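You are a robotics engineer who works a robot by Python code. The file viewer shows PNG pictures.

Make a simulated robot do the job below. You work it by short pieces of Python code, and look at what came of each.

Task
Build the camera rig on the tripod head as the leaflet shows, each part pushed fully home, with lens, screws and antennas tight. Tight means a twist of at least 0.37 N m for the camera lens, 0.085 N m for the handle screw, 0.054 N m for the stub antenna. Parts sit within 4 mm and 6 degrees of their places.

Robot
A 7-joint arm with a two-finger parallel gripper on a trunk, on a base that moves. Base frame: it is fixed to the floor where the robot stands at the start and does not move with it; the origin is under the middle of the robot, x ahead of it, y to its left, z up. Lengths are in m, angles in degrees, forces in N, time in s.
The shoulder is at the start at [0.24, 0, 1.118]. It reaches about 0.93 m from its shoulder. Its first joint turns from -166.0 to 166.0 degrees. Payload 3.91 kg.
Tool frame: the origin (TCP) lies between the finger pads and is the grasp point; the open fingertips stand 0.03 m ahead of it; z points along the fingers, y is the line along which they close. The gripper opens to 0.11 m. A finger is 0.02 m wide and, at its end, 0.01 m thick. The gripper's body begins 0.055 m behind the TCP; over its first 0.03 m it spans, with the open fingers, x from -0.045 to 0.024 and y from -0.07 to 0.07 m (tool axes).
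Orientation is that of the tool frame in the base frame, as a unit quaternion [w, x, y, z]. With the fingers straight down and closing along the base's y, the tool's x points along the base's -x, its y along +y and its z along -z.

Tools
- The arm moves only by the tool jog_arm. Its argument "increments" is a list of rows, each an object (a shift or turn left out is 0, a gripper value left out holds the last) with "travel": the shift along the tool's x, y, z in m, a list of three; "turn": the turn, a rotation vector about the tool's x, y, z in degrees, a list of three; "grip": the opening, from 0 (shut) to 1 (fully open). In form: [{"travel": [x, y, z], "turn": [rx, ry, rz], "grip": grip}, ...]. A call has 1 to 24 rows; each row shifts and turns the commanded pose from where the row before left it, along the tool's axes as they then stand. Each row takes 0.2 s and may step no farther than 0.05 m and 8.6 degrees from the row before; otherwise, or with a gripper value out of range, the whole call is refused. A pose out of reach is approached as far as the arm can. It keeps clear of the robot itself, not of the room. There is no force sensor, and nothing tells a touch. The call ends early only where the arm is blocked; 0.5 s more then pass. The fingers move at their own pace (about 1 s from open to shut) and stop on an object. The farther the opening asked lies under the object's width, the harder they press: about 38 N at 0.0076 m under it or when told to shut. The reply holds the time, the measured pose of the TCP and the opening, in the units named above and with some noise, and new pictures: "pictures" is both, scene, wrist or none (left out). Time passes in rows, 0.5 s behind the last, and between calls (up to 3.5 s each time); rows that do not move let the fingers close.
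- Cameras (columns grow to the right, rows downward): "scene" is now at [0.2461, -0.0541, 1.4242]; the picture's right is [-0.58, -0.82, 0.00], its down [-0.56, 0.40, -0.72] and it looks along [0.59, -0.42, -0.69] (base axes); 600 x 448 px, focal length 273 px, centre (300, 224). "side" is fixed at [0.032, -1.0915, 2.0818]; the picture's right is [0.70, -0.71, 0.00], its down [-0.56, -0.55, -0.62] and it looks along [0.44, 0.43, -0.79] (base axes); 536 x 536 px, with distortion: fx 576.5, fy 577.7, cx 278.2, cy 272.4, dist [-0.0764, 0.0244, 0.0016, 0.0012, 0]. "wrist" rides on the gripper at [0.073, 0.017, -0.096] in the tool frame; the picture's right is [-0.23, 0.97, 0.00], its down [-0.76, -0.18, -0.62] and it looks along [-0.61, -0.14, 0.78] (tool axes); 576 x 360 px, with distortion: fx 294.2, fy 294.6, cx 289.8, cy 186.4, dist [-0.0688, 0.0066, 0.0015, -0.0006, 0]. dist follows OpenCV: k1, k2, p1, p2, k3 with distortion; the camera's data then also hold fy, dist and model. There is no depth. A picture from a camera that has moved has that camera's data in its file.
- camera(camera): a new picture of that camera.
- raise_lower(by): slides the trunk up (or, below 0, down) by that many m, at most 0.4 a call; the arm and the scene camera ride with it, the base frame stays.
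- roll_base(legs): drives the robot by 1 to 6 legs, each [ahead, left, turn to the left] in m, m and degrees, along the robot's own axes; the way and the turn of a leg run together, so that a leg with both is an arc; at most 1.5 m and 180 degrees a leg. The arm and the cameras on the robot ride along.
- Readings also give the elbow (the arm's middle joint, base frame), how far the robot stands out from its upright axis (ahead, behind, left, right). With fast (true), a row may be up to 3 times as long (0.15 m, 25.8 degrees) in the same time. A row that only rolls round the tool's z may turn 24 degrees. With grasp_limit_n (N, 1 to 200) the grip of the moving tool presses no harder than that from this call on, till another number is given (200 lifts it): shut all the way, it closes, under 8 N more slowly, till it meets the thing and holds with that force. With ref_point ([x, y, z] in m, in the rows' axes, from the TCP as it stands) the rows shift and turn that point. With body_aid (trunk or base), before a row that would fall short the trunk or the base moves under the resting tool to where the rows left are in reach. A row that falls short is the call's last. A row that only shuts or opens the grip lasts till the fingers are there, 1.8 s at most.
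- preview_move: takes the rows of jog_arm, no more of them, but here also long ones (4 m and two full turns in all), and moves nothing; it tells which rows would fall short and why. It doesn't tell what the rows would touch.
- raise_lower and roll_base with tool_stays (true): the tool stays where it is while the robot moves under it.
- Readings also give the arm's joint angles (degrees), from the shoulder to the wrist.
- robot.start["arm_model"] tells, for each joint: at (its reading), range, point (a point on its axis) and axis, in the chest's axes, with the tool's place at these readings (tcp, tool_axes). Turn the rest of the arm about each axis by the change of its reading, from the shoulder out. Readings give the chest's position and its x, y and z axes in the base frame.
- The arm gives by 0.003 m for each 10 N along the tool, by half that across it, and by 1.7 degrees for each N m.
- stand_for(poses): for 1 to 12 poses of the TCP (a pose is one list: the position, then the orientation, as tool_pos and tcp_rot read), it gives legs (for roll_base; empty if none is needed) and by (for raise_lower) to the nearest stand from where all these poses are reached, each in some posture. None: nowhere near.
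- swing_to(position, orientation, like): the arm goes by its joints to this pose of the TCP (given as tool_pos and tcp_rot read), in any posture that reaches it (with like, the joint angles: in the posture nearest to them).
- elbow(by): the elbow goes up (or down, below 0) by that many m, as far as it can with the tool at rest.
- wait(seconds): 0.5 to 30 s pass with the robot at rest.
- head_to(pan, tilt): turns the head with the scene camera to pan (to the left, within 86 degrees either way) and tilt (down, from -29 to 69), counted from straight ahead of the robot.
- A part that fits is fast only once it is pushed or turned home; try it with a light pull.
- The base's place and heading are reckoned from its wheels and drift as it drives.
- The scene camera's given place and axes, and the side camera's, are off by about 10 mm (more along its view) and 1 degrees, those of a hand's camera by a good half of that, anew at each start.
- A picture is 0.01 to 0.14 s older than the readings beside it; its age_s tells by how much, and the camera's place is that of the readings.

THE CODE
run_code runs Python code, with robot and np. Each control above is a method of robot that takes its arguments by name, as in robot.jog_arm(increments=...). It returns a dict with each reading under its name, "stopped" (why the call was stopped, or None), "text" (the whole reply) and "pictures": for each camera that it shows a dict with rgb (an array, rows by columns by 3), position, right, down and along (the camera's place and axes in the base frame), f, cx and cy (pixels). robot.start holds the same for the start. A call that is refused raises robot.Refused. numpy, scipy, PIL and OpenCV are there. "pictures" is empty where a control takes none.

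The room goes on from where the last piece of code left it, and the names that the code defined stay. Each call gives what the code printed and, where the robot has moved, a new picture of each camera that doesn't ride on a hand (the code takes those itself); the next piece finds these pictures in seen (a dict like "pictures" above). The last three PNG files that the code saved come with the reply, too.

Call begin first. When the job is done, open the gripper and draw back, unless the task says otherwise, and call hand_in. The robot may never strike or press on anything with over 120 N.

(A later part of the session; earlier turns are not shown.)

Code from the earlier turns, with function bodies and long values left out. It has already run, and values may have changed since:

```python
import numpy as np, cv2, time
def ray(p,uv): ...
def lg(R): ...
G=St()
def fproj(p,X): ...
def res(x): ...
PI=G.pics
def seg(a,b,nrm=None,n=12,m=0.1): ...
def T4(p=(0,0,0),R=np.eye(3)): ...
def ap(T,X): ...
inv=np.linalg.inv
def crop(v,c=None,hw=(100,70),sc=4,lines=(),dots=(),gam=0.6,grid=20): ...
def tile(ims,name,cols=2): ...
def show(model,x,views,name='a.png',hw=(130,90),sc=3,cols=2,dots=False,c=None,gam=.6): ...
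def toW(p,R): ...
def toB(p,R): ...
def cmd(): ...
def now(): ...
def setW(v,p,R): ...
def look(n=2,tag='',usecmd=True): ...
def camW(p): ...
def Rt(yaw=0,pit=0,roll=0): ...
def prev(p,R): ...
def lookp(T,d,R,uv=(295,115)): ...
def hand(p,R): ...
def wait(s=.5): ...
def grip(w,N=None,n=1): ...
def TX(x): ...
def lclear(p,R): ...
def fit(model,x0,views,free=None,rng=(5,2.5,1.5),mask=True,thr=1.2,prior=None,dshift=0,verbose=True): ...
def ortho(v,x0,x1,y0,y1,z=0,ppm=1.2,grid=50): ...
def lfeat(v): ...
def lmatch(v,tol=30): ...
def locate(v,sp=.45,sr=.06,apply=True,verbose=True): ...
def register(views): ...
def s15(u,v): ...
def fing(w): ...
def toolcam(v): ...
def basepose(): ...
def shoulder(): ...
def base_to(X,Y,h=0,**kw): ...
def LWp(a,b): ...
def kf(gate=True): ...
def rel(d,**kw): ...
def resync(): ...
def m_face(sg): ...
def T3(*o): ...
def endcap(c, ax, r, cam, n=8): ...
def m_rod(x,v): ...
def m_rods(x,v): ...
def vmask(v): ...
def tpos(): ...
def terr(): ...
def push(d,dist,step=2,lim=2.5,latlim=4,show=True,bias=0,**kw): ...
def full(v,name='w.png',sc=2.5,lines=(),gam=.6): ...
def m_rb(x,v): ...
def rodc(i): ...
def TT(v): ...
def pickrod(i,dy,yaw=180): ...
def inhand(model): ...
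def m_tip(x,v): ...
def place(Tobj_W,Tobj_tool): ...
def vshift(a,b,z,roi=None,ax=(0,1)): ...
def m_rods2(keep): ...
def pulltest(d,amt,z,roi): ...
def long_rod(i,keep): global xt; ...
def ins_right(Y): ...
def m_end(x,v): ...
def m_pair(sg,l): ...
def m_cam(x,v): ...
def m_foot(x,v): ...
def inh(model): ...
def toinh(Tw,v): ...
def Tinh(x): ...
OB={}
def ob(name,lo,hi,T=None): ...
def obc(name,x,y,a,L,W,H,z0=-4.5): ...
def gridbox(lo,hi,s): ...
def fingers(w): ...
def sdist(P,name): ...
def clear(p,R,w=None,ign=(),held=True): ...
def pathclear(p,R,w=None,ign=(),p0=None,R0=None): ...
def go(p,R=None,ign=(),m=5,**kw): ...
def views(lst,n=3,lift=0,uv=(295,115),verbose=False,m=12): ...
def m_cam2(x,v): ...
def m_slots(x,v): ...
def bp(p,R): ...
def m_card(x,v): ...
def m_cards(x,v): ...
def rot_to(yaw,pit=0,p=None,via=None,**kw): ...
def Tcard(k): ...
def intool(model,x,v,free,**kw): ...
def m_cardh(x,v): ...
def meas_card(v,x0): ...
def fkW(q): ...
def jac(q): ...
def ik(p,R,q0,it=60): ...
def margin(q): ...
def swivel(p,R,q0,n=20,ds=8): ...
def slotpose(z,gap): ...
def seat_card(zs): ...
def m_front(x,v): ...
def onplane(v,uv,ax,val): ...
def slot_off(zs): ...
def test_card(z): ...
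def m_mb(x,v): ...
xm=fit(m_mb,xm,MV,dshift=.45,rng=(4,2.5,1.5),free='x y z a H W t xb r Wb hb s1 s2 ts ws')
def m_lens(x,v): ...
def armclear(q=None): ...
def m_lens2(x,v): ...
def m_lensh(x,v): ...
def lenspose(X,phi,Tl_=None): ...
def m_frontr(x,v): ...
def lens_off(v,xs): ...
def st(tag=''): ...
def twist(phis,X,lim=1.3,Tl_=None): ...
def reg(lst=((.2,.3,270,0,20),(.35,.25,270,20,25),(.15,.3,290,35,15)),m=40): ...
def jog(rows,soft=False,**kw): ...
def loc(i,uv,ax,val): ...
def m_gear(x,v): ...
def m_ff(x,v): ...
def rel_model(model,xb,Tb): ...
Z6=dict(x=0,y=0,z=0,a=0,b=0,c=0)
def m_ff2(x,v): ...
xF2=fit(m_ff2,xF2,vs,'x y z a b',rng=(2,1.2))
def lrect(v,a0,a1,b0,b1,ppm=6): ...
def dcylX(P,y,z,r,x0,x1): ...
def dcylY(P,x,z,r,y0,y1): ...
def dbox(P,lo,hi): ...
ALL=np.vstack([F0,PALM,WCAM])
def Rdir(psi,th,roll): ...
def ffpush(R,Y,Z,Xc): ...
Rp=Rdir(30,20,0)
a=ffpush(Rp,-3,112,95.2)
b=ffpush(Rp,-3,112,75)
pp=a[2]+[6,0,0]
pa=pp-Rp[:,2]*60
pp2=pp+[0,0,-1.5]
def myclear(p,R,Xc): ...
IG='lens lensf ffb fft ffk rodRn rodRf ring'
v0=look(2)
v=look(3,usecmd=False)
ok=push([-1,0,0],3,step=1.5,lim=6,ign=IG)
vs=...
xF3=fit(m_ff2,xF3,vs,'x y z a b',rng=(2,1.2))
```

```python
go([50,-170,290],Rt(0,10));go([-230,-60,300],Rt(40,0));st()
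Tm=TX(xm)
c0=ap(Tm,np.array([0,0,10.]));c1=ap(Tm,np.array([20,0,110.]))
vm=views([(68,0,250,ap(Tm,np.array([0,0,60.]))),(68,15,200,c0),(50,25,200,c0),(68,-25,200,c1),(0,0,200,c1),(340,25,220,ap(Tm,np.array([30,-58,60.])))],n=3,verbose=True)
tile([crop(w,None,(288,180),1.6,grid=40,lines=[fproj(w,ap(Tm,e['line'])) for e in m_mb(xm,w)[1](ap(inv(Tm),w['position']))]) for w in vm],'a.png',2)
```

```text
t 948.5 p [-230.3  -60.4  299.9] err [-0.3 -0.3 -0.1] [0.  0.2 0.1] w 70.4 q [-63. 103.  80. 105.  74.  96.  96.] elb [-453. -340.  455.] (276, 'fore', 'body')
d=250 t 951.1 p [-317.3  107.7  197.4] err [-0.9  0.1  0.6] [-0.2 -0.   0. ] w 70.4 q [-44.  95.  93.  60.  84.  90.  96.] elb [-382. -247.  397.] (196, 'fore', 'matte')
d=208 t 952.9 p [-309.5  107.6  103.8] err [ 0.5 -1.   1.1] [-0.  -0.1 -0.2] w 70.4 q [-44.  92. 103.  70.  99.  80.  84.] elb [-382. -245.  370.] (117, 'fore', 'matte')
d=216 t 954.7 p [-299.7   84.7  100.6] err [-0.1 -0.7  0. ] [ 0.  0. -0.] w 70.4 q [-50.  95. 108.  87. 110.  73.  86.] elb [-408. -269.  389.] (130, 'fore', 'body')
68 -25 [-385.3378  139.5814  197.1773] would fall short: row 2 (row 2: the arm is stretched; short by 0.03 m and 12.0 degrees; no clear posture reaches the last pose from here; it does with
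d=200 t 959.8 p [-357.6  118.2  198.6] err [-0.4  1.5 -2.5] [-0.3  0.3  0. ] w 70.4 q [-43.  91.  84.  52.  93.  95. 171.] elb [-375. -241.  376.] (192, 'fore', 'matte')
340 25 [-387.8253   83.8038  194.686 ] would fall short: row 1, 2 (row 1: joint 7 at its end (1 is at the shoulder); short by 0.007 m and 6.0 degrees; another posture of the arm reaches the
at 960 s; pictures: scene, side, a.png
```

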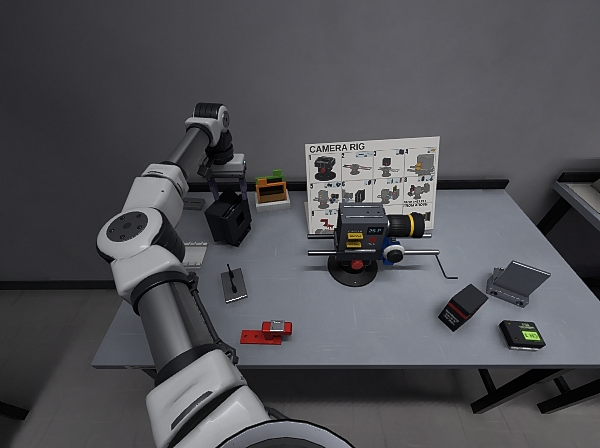

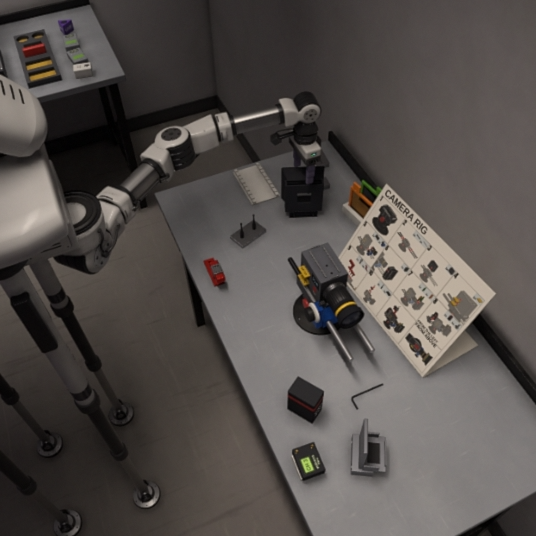

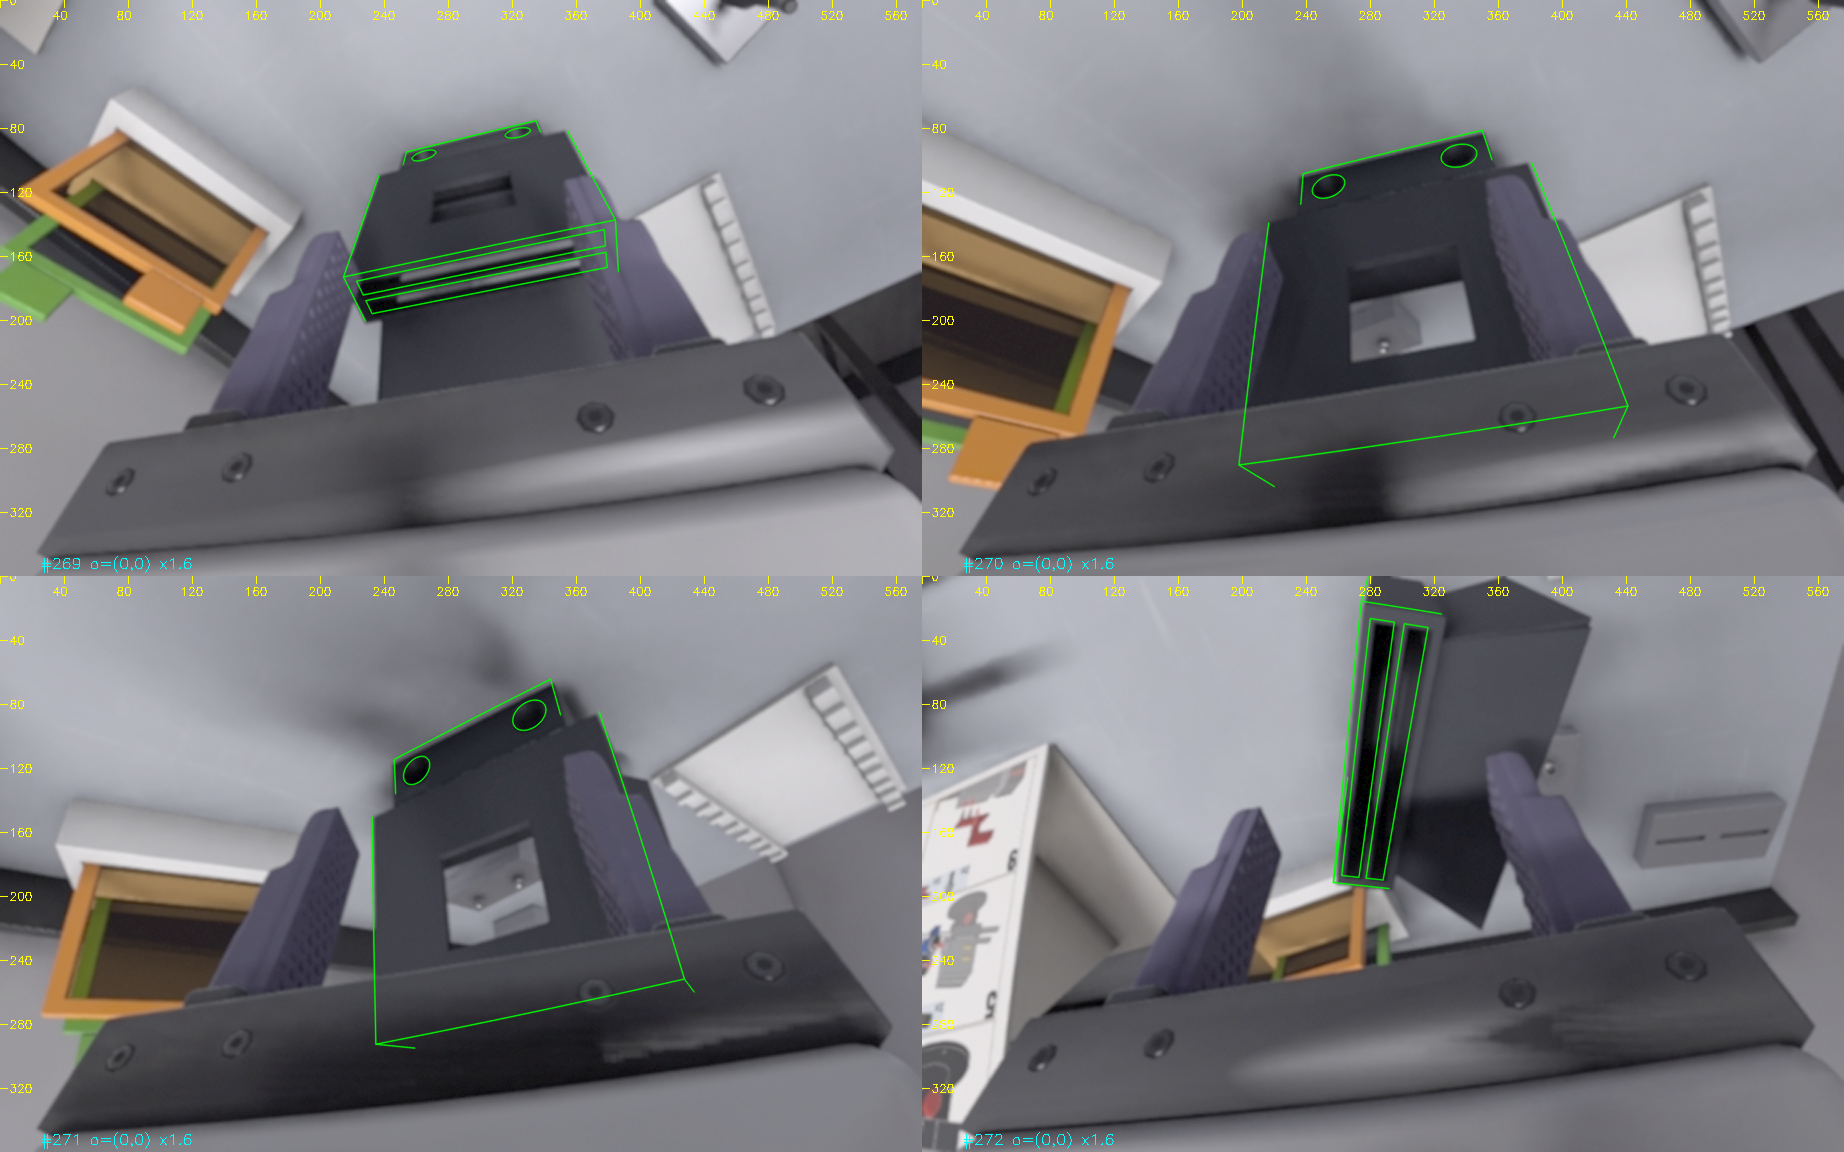

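```python
go([-350,100,230],Rt(60,0));go([-350,100,230],Rt(158,0))
vm+=views([(158,0,220,ap(Tm,np.array([30,20,110.]))),(200,0,220,ap(Tm,np.array([40,0,110.]))),(248,0,230,ap(Tm,np.array([50,0,90.]))),(248,25,230,ap(Tm,np.array([40,0,40.])))],n=3,verbose=True)
tile([crop(w,None,(288,180),1.6,grid=40,lines=[fproj(w,ap(Tm,e['line'])) for e in m_mb(xm,w)[1](ap(inv(Tm),w['position']))]) for w in vm[4:]],'a.png',2)
```

```text
d=220 t 967.4 p [-374.4  125.6  219.2] err [ 1.1 -0.9 -0.2] [-0.2  0.1  0.2] w 70.4 q [-41.  92.  82.  44.  95.  97.  18.] elb [-364. -233.  384.] (199, 'fore', 'wall')
d=220 t 969.7 p [-389.3  147.6  218.5] err [ 0.1  0.9 -0.9] [-0.1 -0.1  0. ] w 70.4 q [-32.  93.  82.  26.  95.  96. -14.] elb [-317. -206.  391.] (178, 'fore', 'wall')
d=230 t 972.3 p [-410.9  142.9  208.8] err [-0.8  1.5  0.2] [-0.1 -0.1  0.3] w 70.4 q [-33.  92.  83.  24.  96.  95. -59.] elb [-321. -208.  386.] (183, 'fore', 'wall')
248 25 [-441.699   154.1548  139.6432] would fall short: row 1 (row 1: the arm is stretched; short by 0.073 m and 24.0 degrees; no clear posture reaches the last pose from here; it does wit
at 972 s; pictures: scene, side, a.png
```

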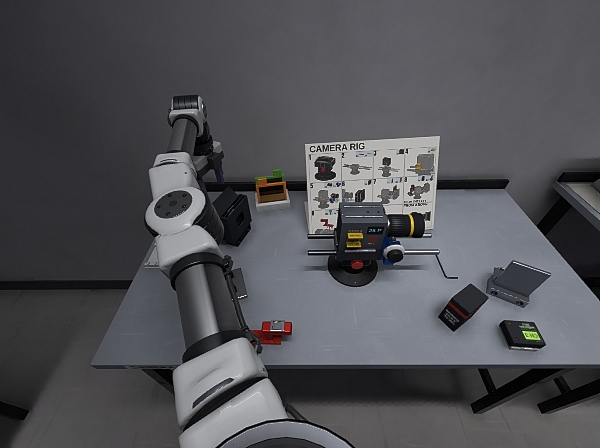

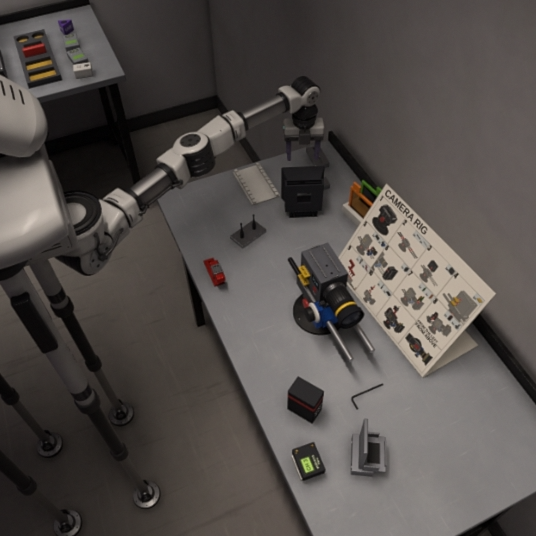

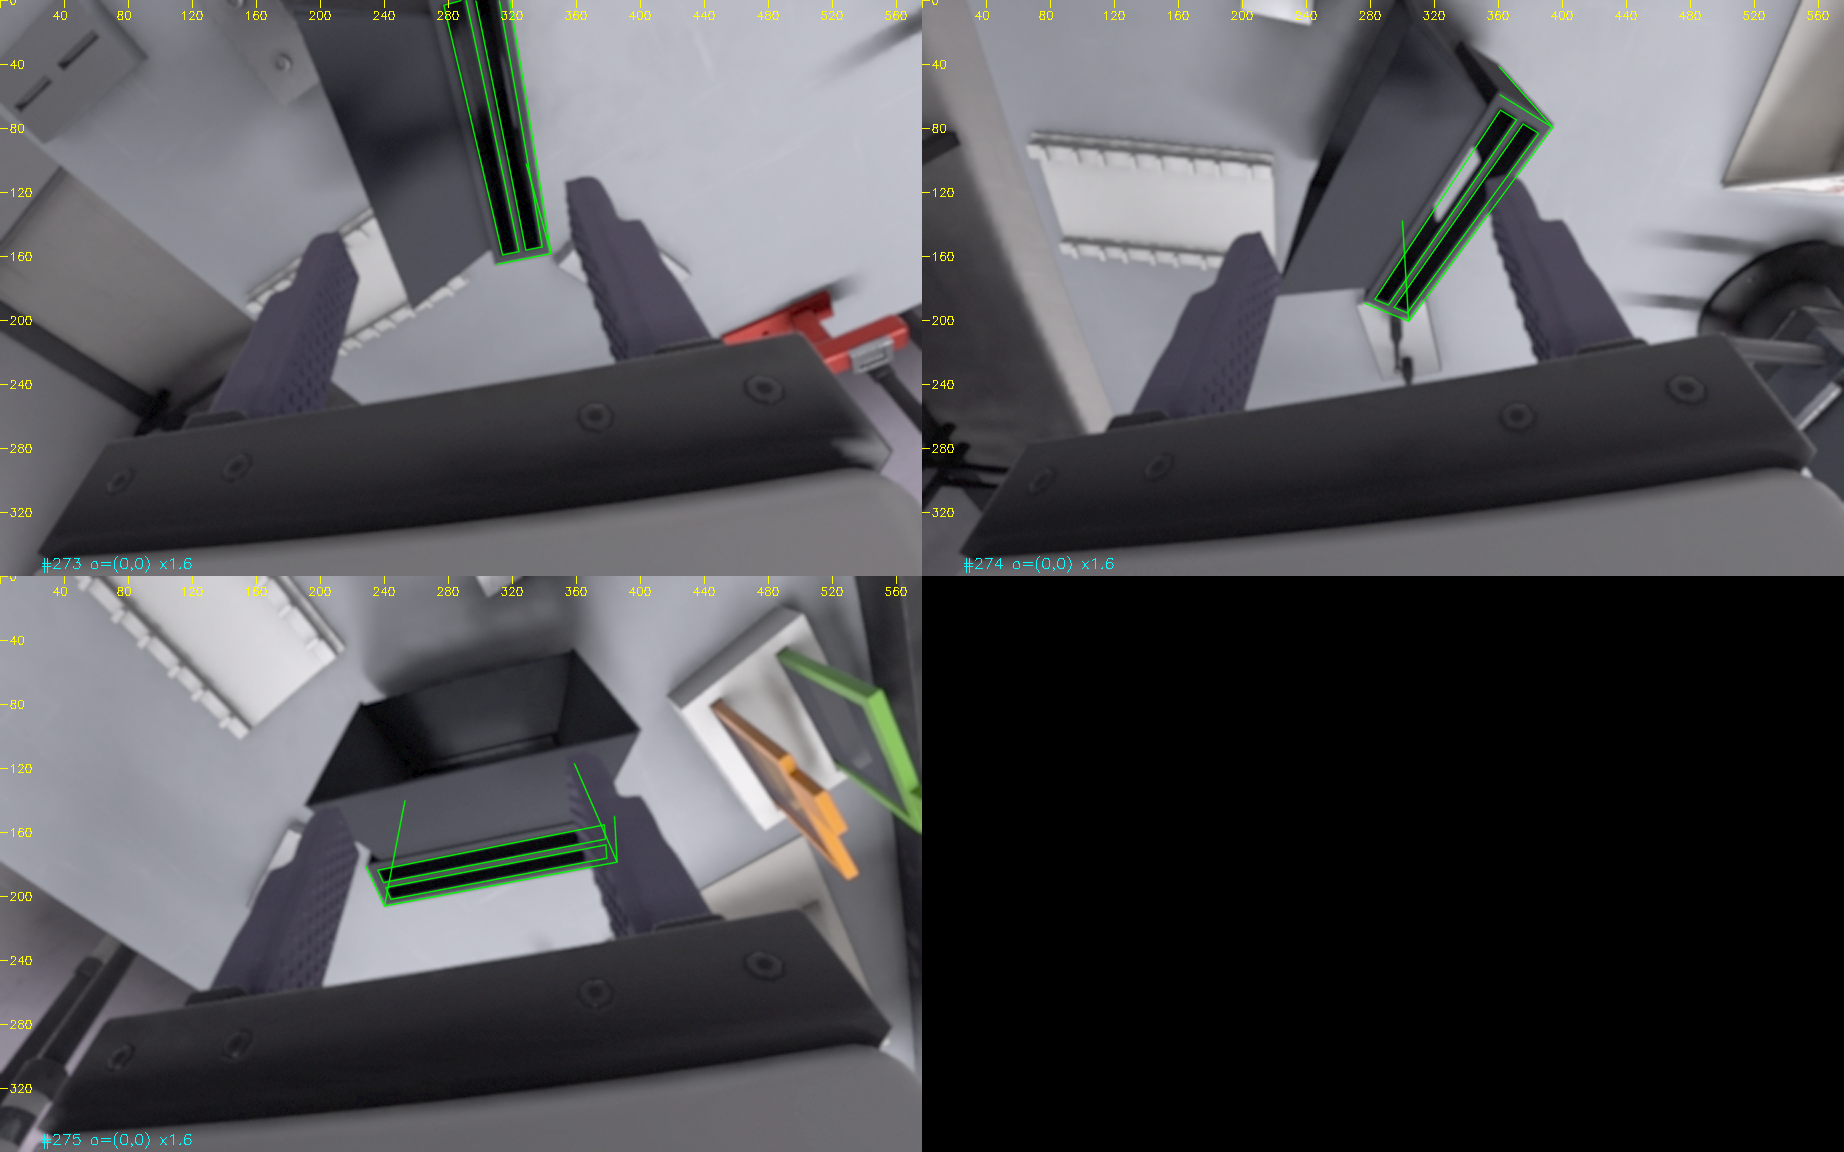

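```python
Ti=inv(Tm)
for o in ((272,417,31,275,192,142,273,257,193),(272,349,219,275,399,96)):
    X,e=T3(*o);print(ap(Ti,X).round(1),e.round(1))
def m_mb2(x,v):
    T,ef0=m_mb(x,v)
    def ef(cam):
        E=ef0(cam);w=x['wl']/2
        E+=[seg([x['xl'],-w,x['zl']],[x['xl'],w,x['zl']],n=16)]
        if cam[0]>x['xl']+20:
            E+=[seg([x['xl'],s*w,x['zl']],[x['xl'],s*w,x['zb']],n=10) for s in(1,-1)]+[seg([x['xl'],-w,x['zb']],[x['xl'],w,x['zb']],n=12)]
        return E
    return T,ef
xm2=dict(xm,xl=66,wl=130,zl=133,zb=10,b=0,c=0)
X1=ap(Ti,T3(272,417,31,275,192,142,273,257,193)[0]);xm2.update(xl=X1[0],wl=2*abs(X1[1]),zl=X1[2])
xm2['zb']=ap(Ti,onplane(PI[275],(358,47),ap(Tm,np.array([xm2['xl'],0,0])),Tm[:3,0]))[2];print(xm2)
xm2=fit(m_mb2,xm2,vm,'x y z a H W xb r Wb hb s1 s2 ts ws xl wl zl zb',rng=(3,2,1.2),dshift=.5)
show(m_mb2,xm2,vm[:6],hw=(150,100),sc=3,gam=.45)
show(m_mb2,xm2,vm[1:3],name='b.png',hw=(80,50),sc=6,gam=.4,c=(295,100))
```

```text
[ 69.6  63.7 135.9] [0.3 0.6 0.6]
[ 69.5 -65.3 134.7] [0.6 0.6]
Traceback (most recent call last):
  File "code125", line 15, in <module>
    xm2['zb']=ap(Ti,onplane(PI[275],(358,47),ap(Tm,np.array([xm2['xl'],0,0])),Tm[:3,0]))[2];print(xm2)
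                    ~~~~~~~^^^^^^^^^^^^^^^^^^^^^^^^^^^^^^^^^^^^^^^^^^^^^^^^^^^^^^^^^^^^
  File "code69", line 10, in onplane
    o,d=ray(v,uv);return o+d*(val-o[ax])/d[ax]
                                  ~^^^^
IndexError: arrays used as indices must be of integer (or boolean) type
at 972 s; pictures: none, as the robot has not moved
```

```python
def onpl(v,uv,P,n):
    o,d=ray(v,uv);return o+d*((np.array(P)-o)@n)/(d@n)
xm2['zb']=ap(Ti,onpl(PI[275],(358,47),ap(Tm,np.array([xm2['xl'],0,0])),Tm[:3,0]))[2];print(xm2['zb'])
xm2=fit(m_mb2,xm2,vm,'x y z a H W xb r Wb hb s1 s2 ts ws xl wl zl zb',rng=(3,2,1.2),dshift=.5)
show(m_mb2,xm2,vm[:6],hw=(150,100),sc=3,gam=.45)
show(m_mb2,xm2,vm[1:3],name='b.png',hw=(80,50),sc=6,gam=.4,c=(295,100))
```

```text
17.042977167025583
fit n [113, 52, 55, 99, 89, 99, 115] med 0.14 x=-344.06(0.26) y=118.47(0.24) z=8.46(0.68) a=158.44(0.04) H=124.53(0.76) W=115.28(0.29) xb=-0.76(0.32) r=7.80(0.09) Wb=88.82(0.29) hb=11.81(0.20) s1=7.77(0.07) s2=18.72(0.08) ts=8.08(0.06) ws=105.95(0.29) xl=68.72(0.17) wl=131.63(0.53) zl=138.19(0.78) zb=17.46(1.46)
 shifts [[-0.1, 0.1, 0.7], [0.4, -0.2, 0.0], [0.3, 0.1, -1.3], [0.2, 0.1, 0.3], [-0.4, 0.3, -0.1], [-0.3, -0.6, 0.1], [-0.0, 0.0, -0.2]]
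at 972 s; pictures: a.png, b.png
```

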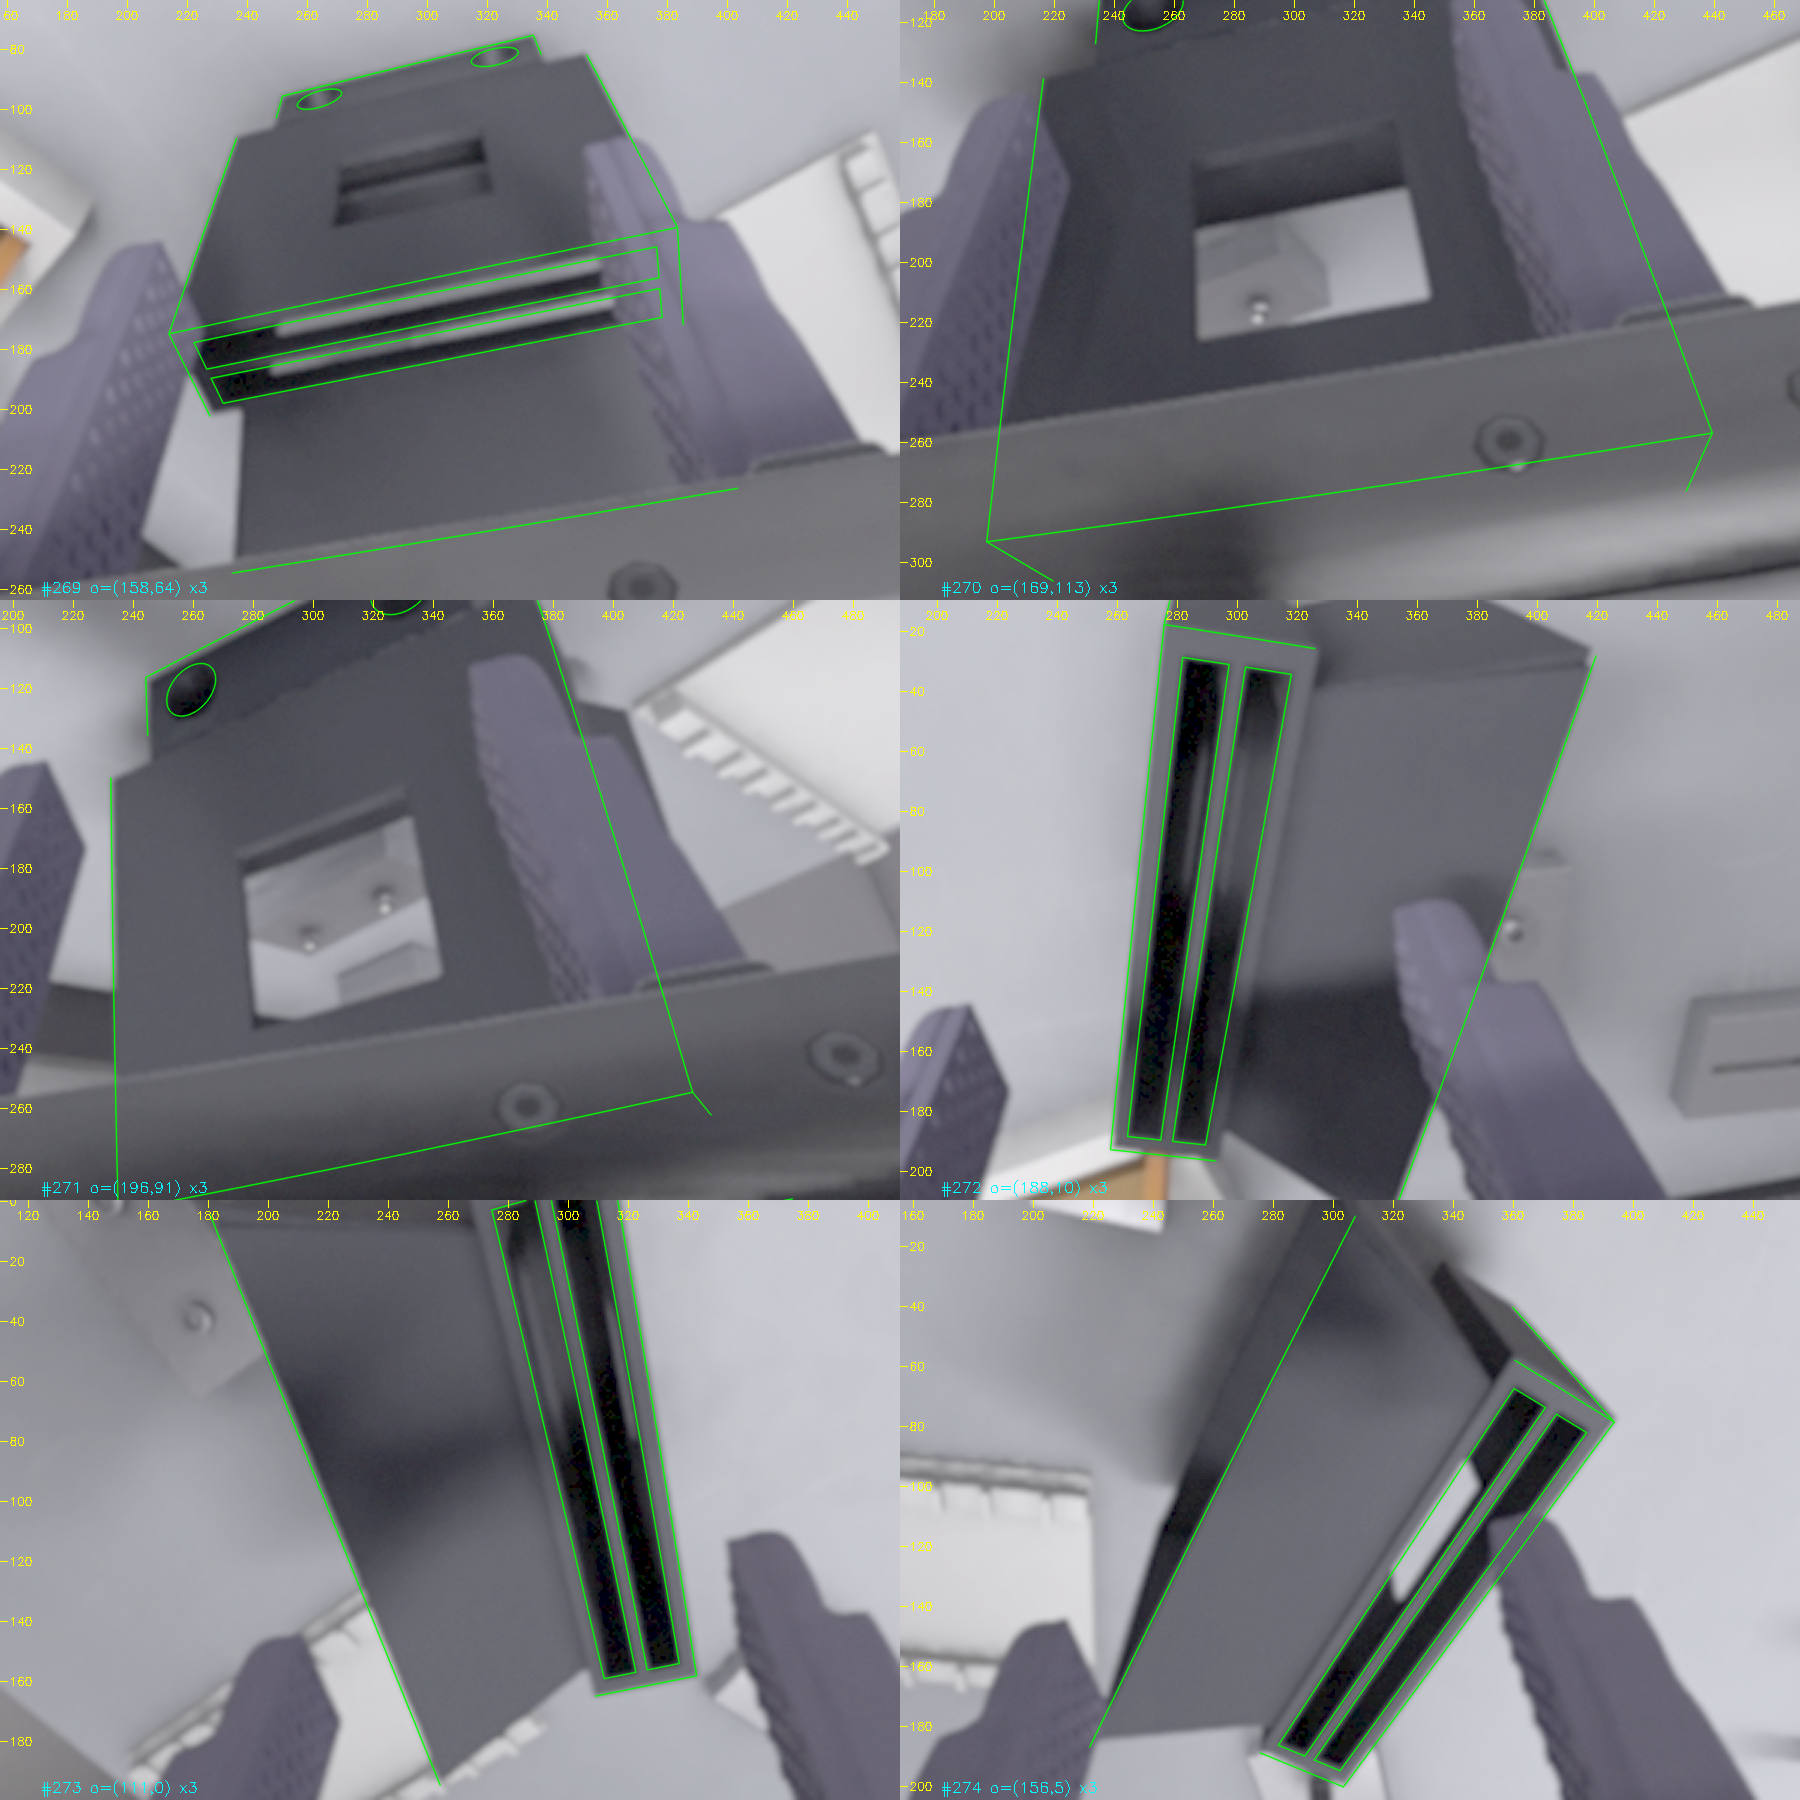

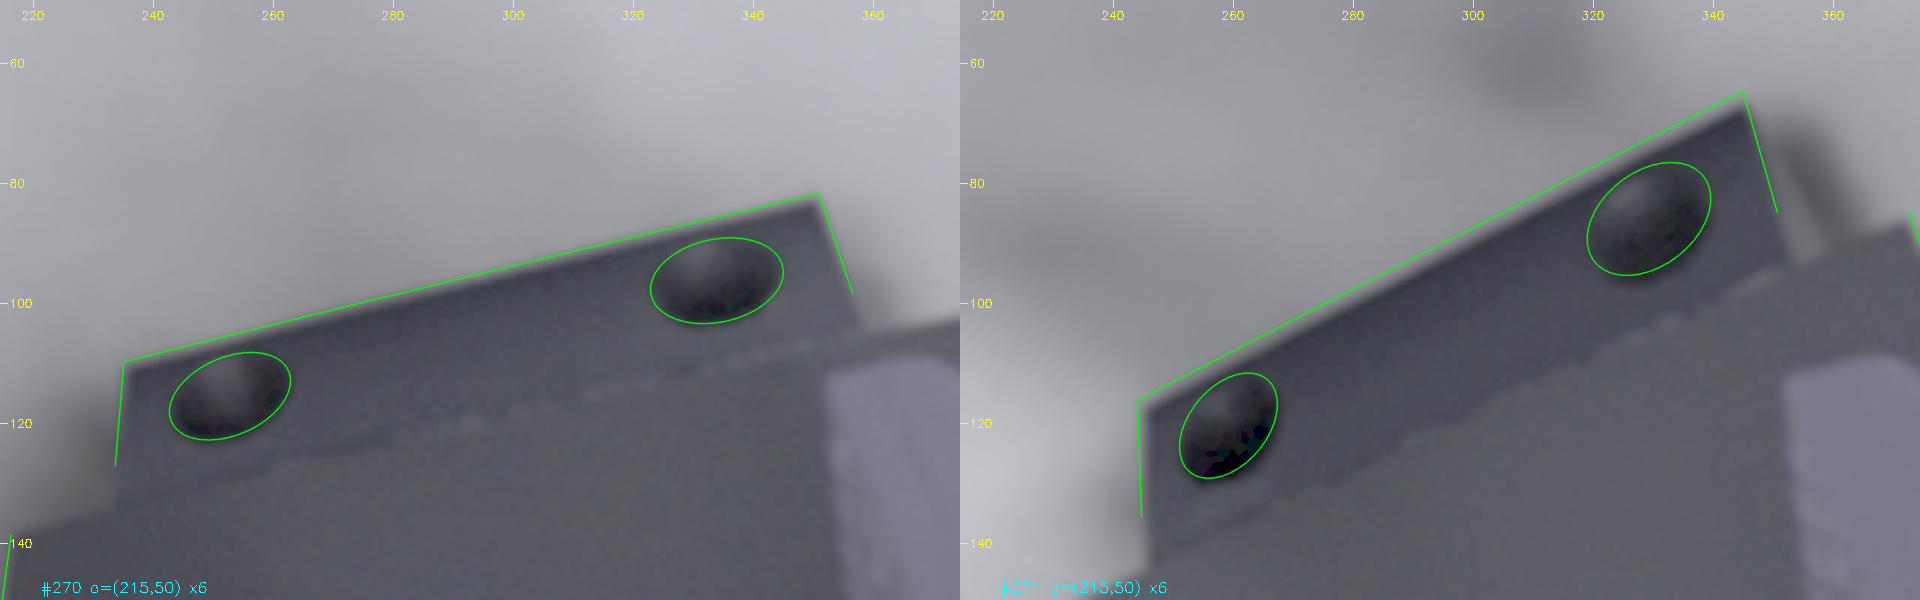

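```python
def m_mb3(x,v):
    T,ef0=m_mb2(x,v)
    def ef(cam):
        E=ef0(cam)
        if cam[0]<-60:
            w=x['ww']/2;c=x['zw'];h=x['wh']/2
            E+=[seg([0,-w,c+h],[0,w,c+h],n=8),seg([0,-w,c-h],[0,w,c-h],n=8),seg([0,w,c-h],[0,w,c+h],n=8),seg([0,-w,c-h],[0,-w,c+h],n=8)]
            E+=[seg([0,s*x['Wb']/2+s*2,x['z0']],[0,s*x['W']/2,x['z0']],n=4) for s in(1,-1)]
        return E
    return T,ef
Tm=TX(xm2);Ti=inv(Tm)
for uv in ((274,176),(331,153),(343,214),(280,231)): print(ap(Ti,onpl(PI[271],uv,Tm[:3,3],Tm[:3,0])).round(1))
xm3=dict(xm2,ww=40,wh=40,zw=73,xb=0)
c=[ap(Ti,onpl(PI[271],uv,Tm[:3,3],Tm[:3,0])) for uv in ((274,176),(331,153),(343,214),(280,231))];c=np.array(c)
xm3.update(ww=abs(c[:,1]).mean()*2,wh=c[2:,2].mean()-c[:2,2].mean(),zw=c[:,2].mean())
xm3=fit(m_mb3,xm3,vm,'x y z a H W r Wb hb s1 s2 ts ws xl wl zl ww wh zw z0',rng=(2,1.2,1),dshift=.4)
show(m_mb3,xm3,vm[1:3],name='b.png',hw=(100,85),sc=4.5,gam=.6,c=(300,150),dots=True)
```

```text
[  0.  -21.4  52.7]
[ 0.  21.4 52.2]
[-0.  21.4 93.2]
[ -0.  -20.6  92.3]
fit n [140, 93, 87, 98, 89, 97, 115] med 0.16 x=-343.99(0.22) y=118.35(0.21) z=8.39(0.48) a=158.42(0.04) H=124.92(0.38) W=115.00(0.23) r=7.69(0.10) Wb=88.93(0.27) hb=12.11(0.21) s1=7.78(0.06) s2=18.70(0.07) ts=8.07(0.06) ws=105.74(0.25) xl=68.62(0.14) wl=131.63(0.42) zl=138.47(0.42) ww=41.52(0.20) wh=39.90(0.21) zw=73.51(0.23) z0=14.74(0.22)
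 shifts [[-0.3, 0.3, 0.5], [0.0, 0.1, -0.1], [0.3, -0.1, -0.8], [0.3, 0.1, 0.3], [-0.3, 0.1, -0.1], [-0.2, -0.9, 0.1], [0.1, -0.1, -0.0]]
at 972 s; pictures: b.png
```

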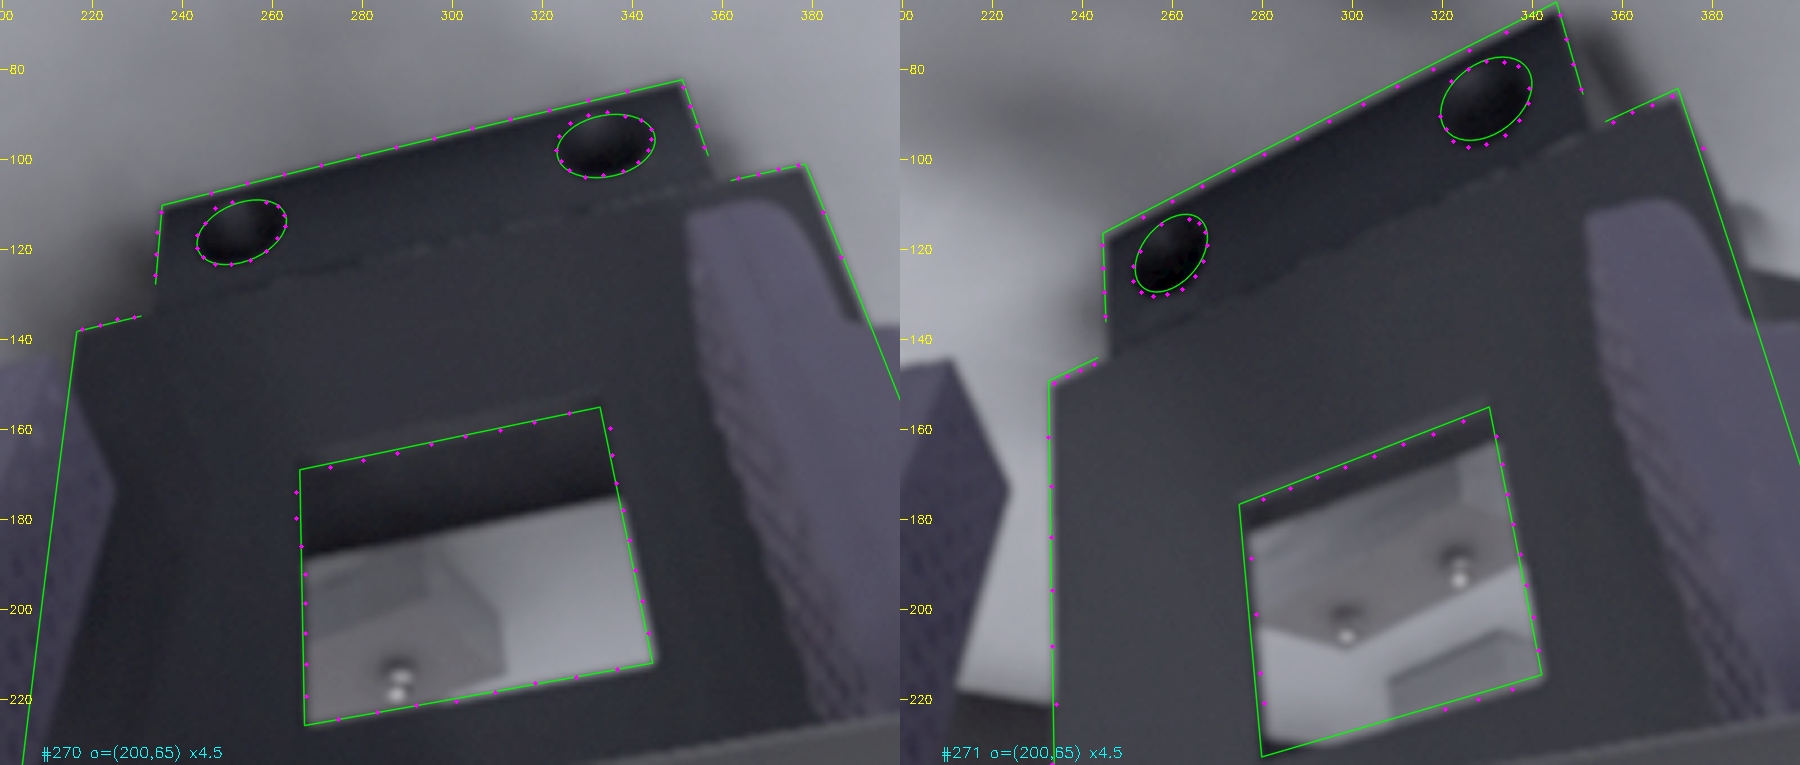

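```python
xm3['z']=8.6;Tm=TX(xm3)
del OB['matte']
ob('mbs',[0,-57.5,-13],[26,57.5,125],Tm);ob('mbh',[26,-66,10],[68.7,66,138.5],Tm)
Rg=Rt(xm3['a']);pg=ap(Tm,np.array([34.3,0,126.]))
print(Rg.round(3),pg)
pg=pg-Rg[:,1]*0.4
go([-390,130,235],Rt(200));go(pg+[0,0,80],Rg);grip(86)
print(clear(pg,Rg))
go(pg+[0,0,30],step=15);go(pg,step=10);wait();st()
va=look(3);xa=fit(m_mb3,xm3,[va],'x y z',rng=(2,1.2),prior={'z':(xm3['z'],.7)})
print(inv(TT(va))@TX(xa))
full(va,lines=[fproj(va,ap(Tm,e['line'])) for e in m_mb3(xm3,va)[1](ap(inv(Tm),va['position']))])
```

```text
[[ 0.368  0.93   0.   ]
 [ 0.93  -0.368  0.   ]
 [ 0.     0.    -1.   ]] [-375.8844  130.9671  134.6   ]
[(np.float64(8.4), 'fing', 'mbs'), (np.float64(9.1), 'fing', 'mbh'), (np.float64(42.5), 'palm', 'mbh')]
 t 979.8 p [-377.   130.8  133.9] err [-0.7 -0.3 -0.6] [-0.2  0.2  0.2] w 86.2 q [-40.  86.  86.  42.  96.  90.  18.] elb [-359. -230.  345.] (131, 'fore', 'mbh')
fit n [65] med 0.19 x=-343.21(0.04) y=118.46(0.05) z=9.31(0.14)
[[  0.0031  -1.      -0.0035   0.8101]
 [ -1.      -0.0031  -0.003   36.4289]
 [  0.003    0.0035  -1.     124.4064]
 [  0.       0.       0.       1.    ]]
at 980 s; pictures: scene, side, w.png
```

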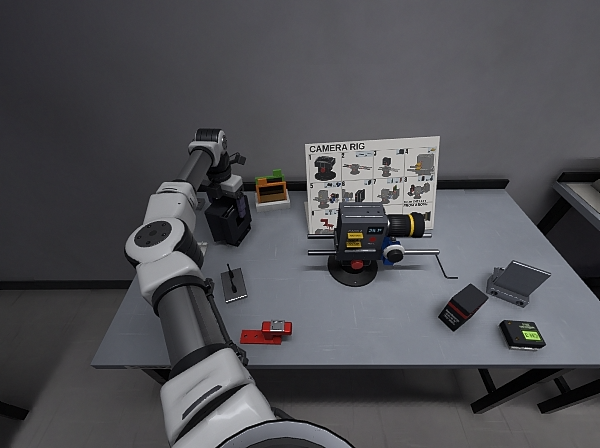

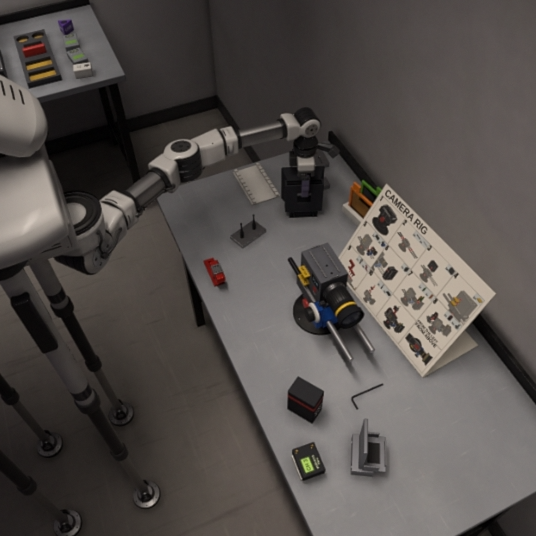

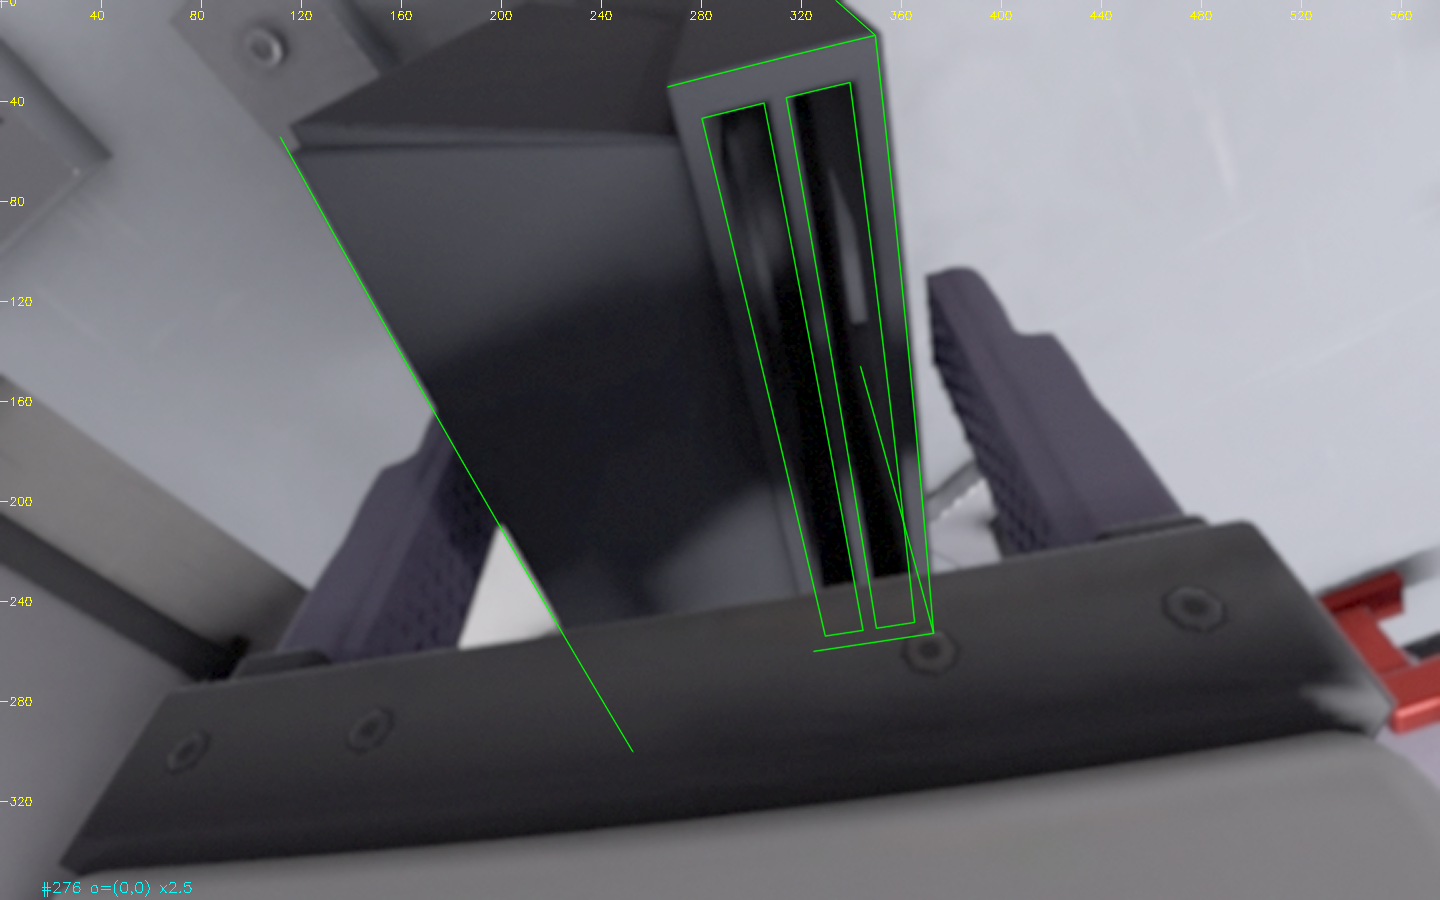

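```python
G.ign=('mbs','mbh')
go(G.p+Rg[:,1]*1.8,step=3);wait()
va=look(3);xa=fit(m_mb3,xm3,[va],'x y z',rng=(4,2,1.2),prior={'z':(xm3['z'],.7)});print((inv(TT(va))@TX(xa))[:3,3])
grip(0,N=4,n=3);wait(1);st()
grip(0,N=200,n=3);wait();st()
vb=look(3);xb=fit(m_mb3,xa,[vb],'x y z a b',rng=(4,2,1.2),prior={'z':(xa['z'],.5)});print((inv(TT(vb))@TX(xb)).round(3))
tile([crop(w,(260,125),(200,125),2.4) for w in (va,vb)],'a.png')
```

```text
fit n [65] med 0.24 x=-343.81(0.04) y=118.19(0.05) z=8.94(0.14)
[  0.8127  33.8169 125.5642]
 t 985.6 p [-374.7  130.9  133.3] err [-0.1  0.4 -1.3] [-0.2  0.2  0.2] w 69.0 q [-40.  86.  86.  43.  96.  90.  18.] elb [-360. -231.  345.] (132, 'fore', 'mbh')
 t 986.8 p [-374.7  131.   133.2] err [-0.1  0.5 -1.4] [-0.2  0.2  0.2] w 68.7 q [-40.  86.  86.  43.  96.  90.  18.] elb [-360. -231.  345.] (132, 'fore', 'mbh')
fit n [58] med 0.19 x=-343.57(1.21) y=118.62(0.43) z=8.53(0.39) a=158.43(0.10) b=-0.46(0.60)
[[  0.003  -1.     -0.003   0.724]
 [ -1.     -0.003   0.006  33.791]
 [ -0.006   0.003  -1.    124.889]
 [  0.      0.      0.      1.   ]]
at 987 s; pictures: scene, side, a.png
```

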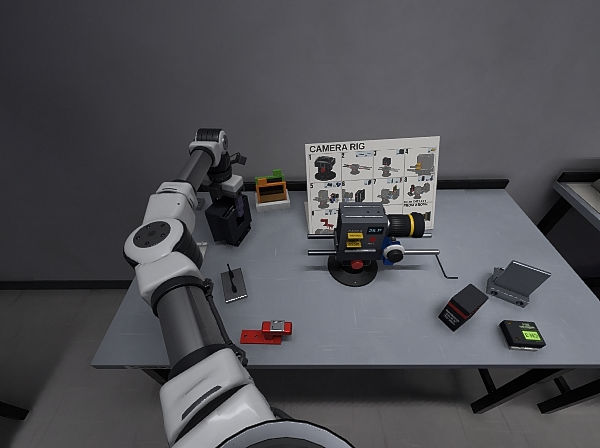

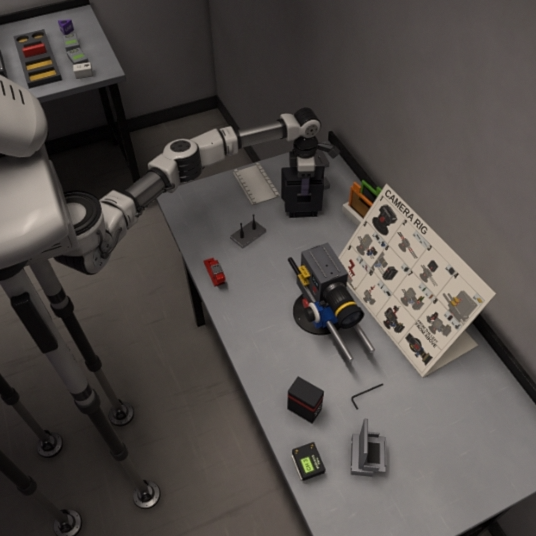

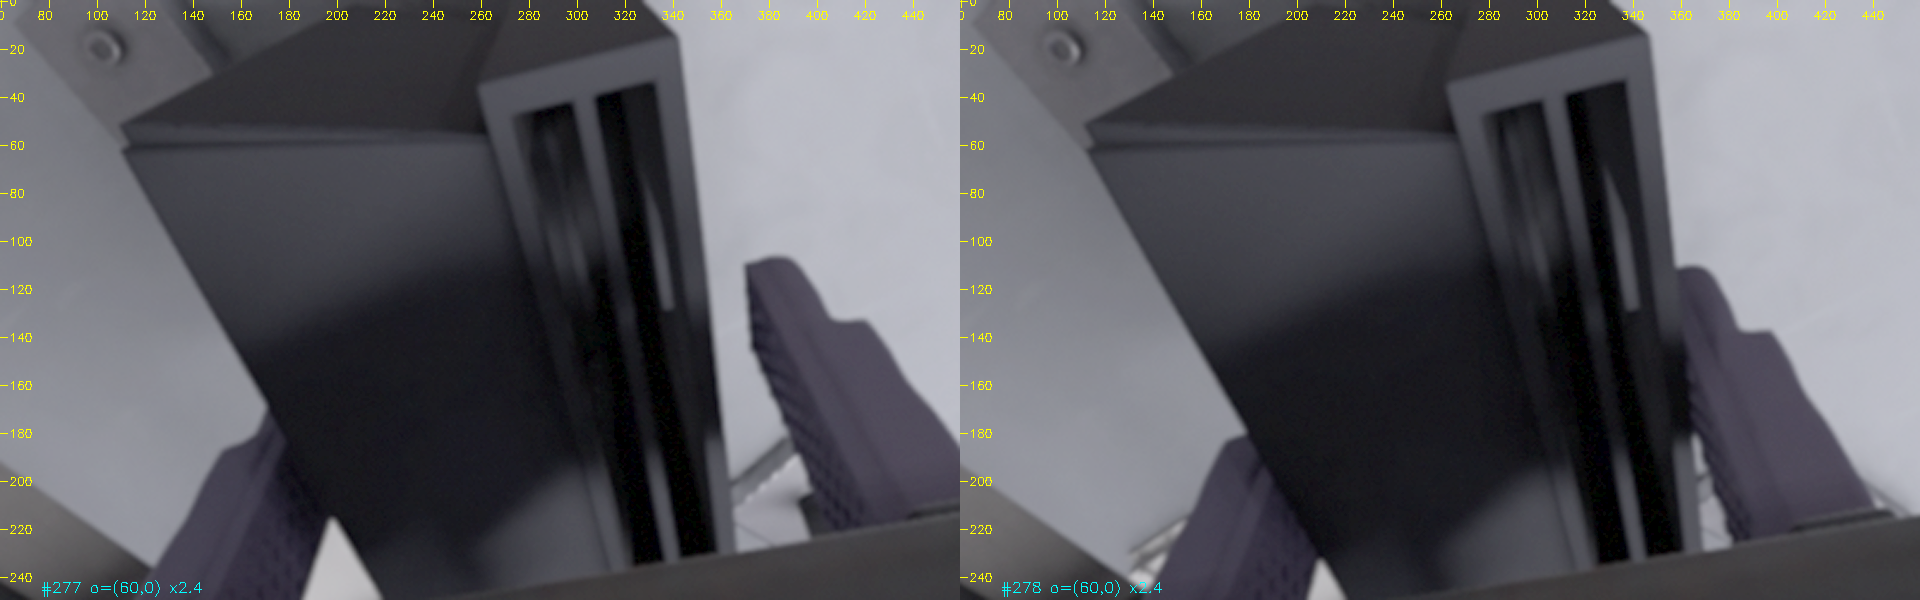

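```python
Tmb=inv(TT(vb))@TX(xb)
Pmb=np.vstack([gridbox([0,-44.5,-13],[30,44.5,15],8),gridbox([0,-57.5,15],[26,57.5,125],8),gridbox([26,-66,10],[68.7,66,138.5],8)])
rel([0,0,40],step=8);wait();st()
del OB['mbs'],OB['mbh'];G.ign=();G.held=ap(Tmb,Pmb)
vc=look(3)
mrel=rel_model(m_mb3,dict(xm3,x=0,y=0,z=0,a=0),Tmb)
def m_rel(model,xb,Tb):
    def m(x,v):
        T,ef=model(xb,v);return TT(v)@Tb@TX(x),ef
    return m
def inhand(v,m,prior=None,free='x y z a b c',x0=None,rng=(3,1.5,1)):
    return fit(m,Z6 if x0 is None else x0,[v],free,rng=rng,prior=prior)
print(Z6)
def m_top(Tb,piv):
    def m(x,v):
        T,ef=m_mb3(xm3,v);return TT(v)@Tb@T4(piv,np.eye(3))@TX(x)@T4(-np.array(piv),np.eye(3)),ef
    return m
mt=m_top(Tmb,[34,0,128])
pr={k:(0,1.) for k in 'xyz'}
for w in (vb,vc): inhand(w,mt,pr)
tile([crop(w,(260,125),(200,125),2.4) for w in (vb,vc)],'a.png')
```

```text
t 988.6 p [-373.   131.2  173. ] err [ 1.5  0.7 -1.5] [-0.2  0.2  0.2] w 68.7 q [-40.  89.  85.  43.  94.  93.  18.] elb [-361. -230.  365.] (170, 'fore', 'mbh')
{'x': 0, 'y': 0, 'z': 0, 'a': 0, 'b': 0, 'c': 0}
fit n [58] med 0.15 x=-0.02(0.08) y=0.02(0.08) z=-0.07(0.40) a=-0.02(0.10) b=-0.30(0.59) c=-0.05(0.48)
fit n [58] med 0.19 x=0.02(0.08) y=0.02(0.08) z=0.03(0.44) a=0.04(0.11) b=0.07(0.63) c=0.13(0.52)
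at 989 s; pictures: scene, side, a.png
```

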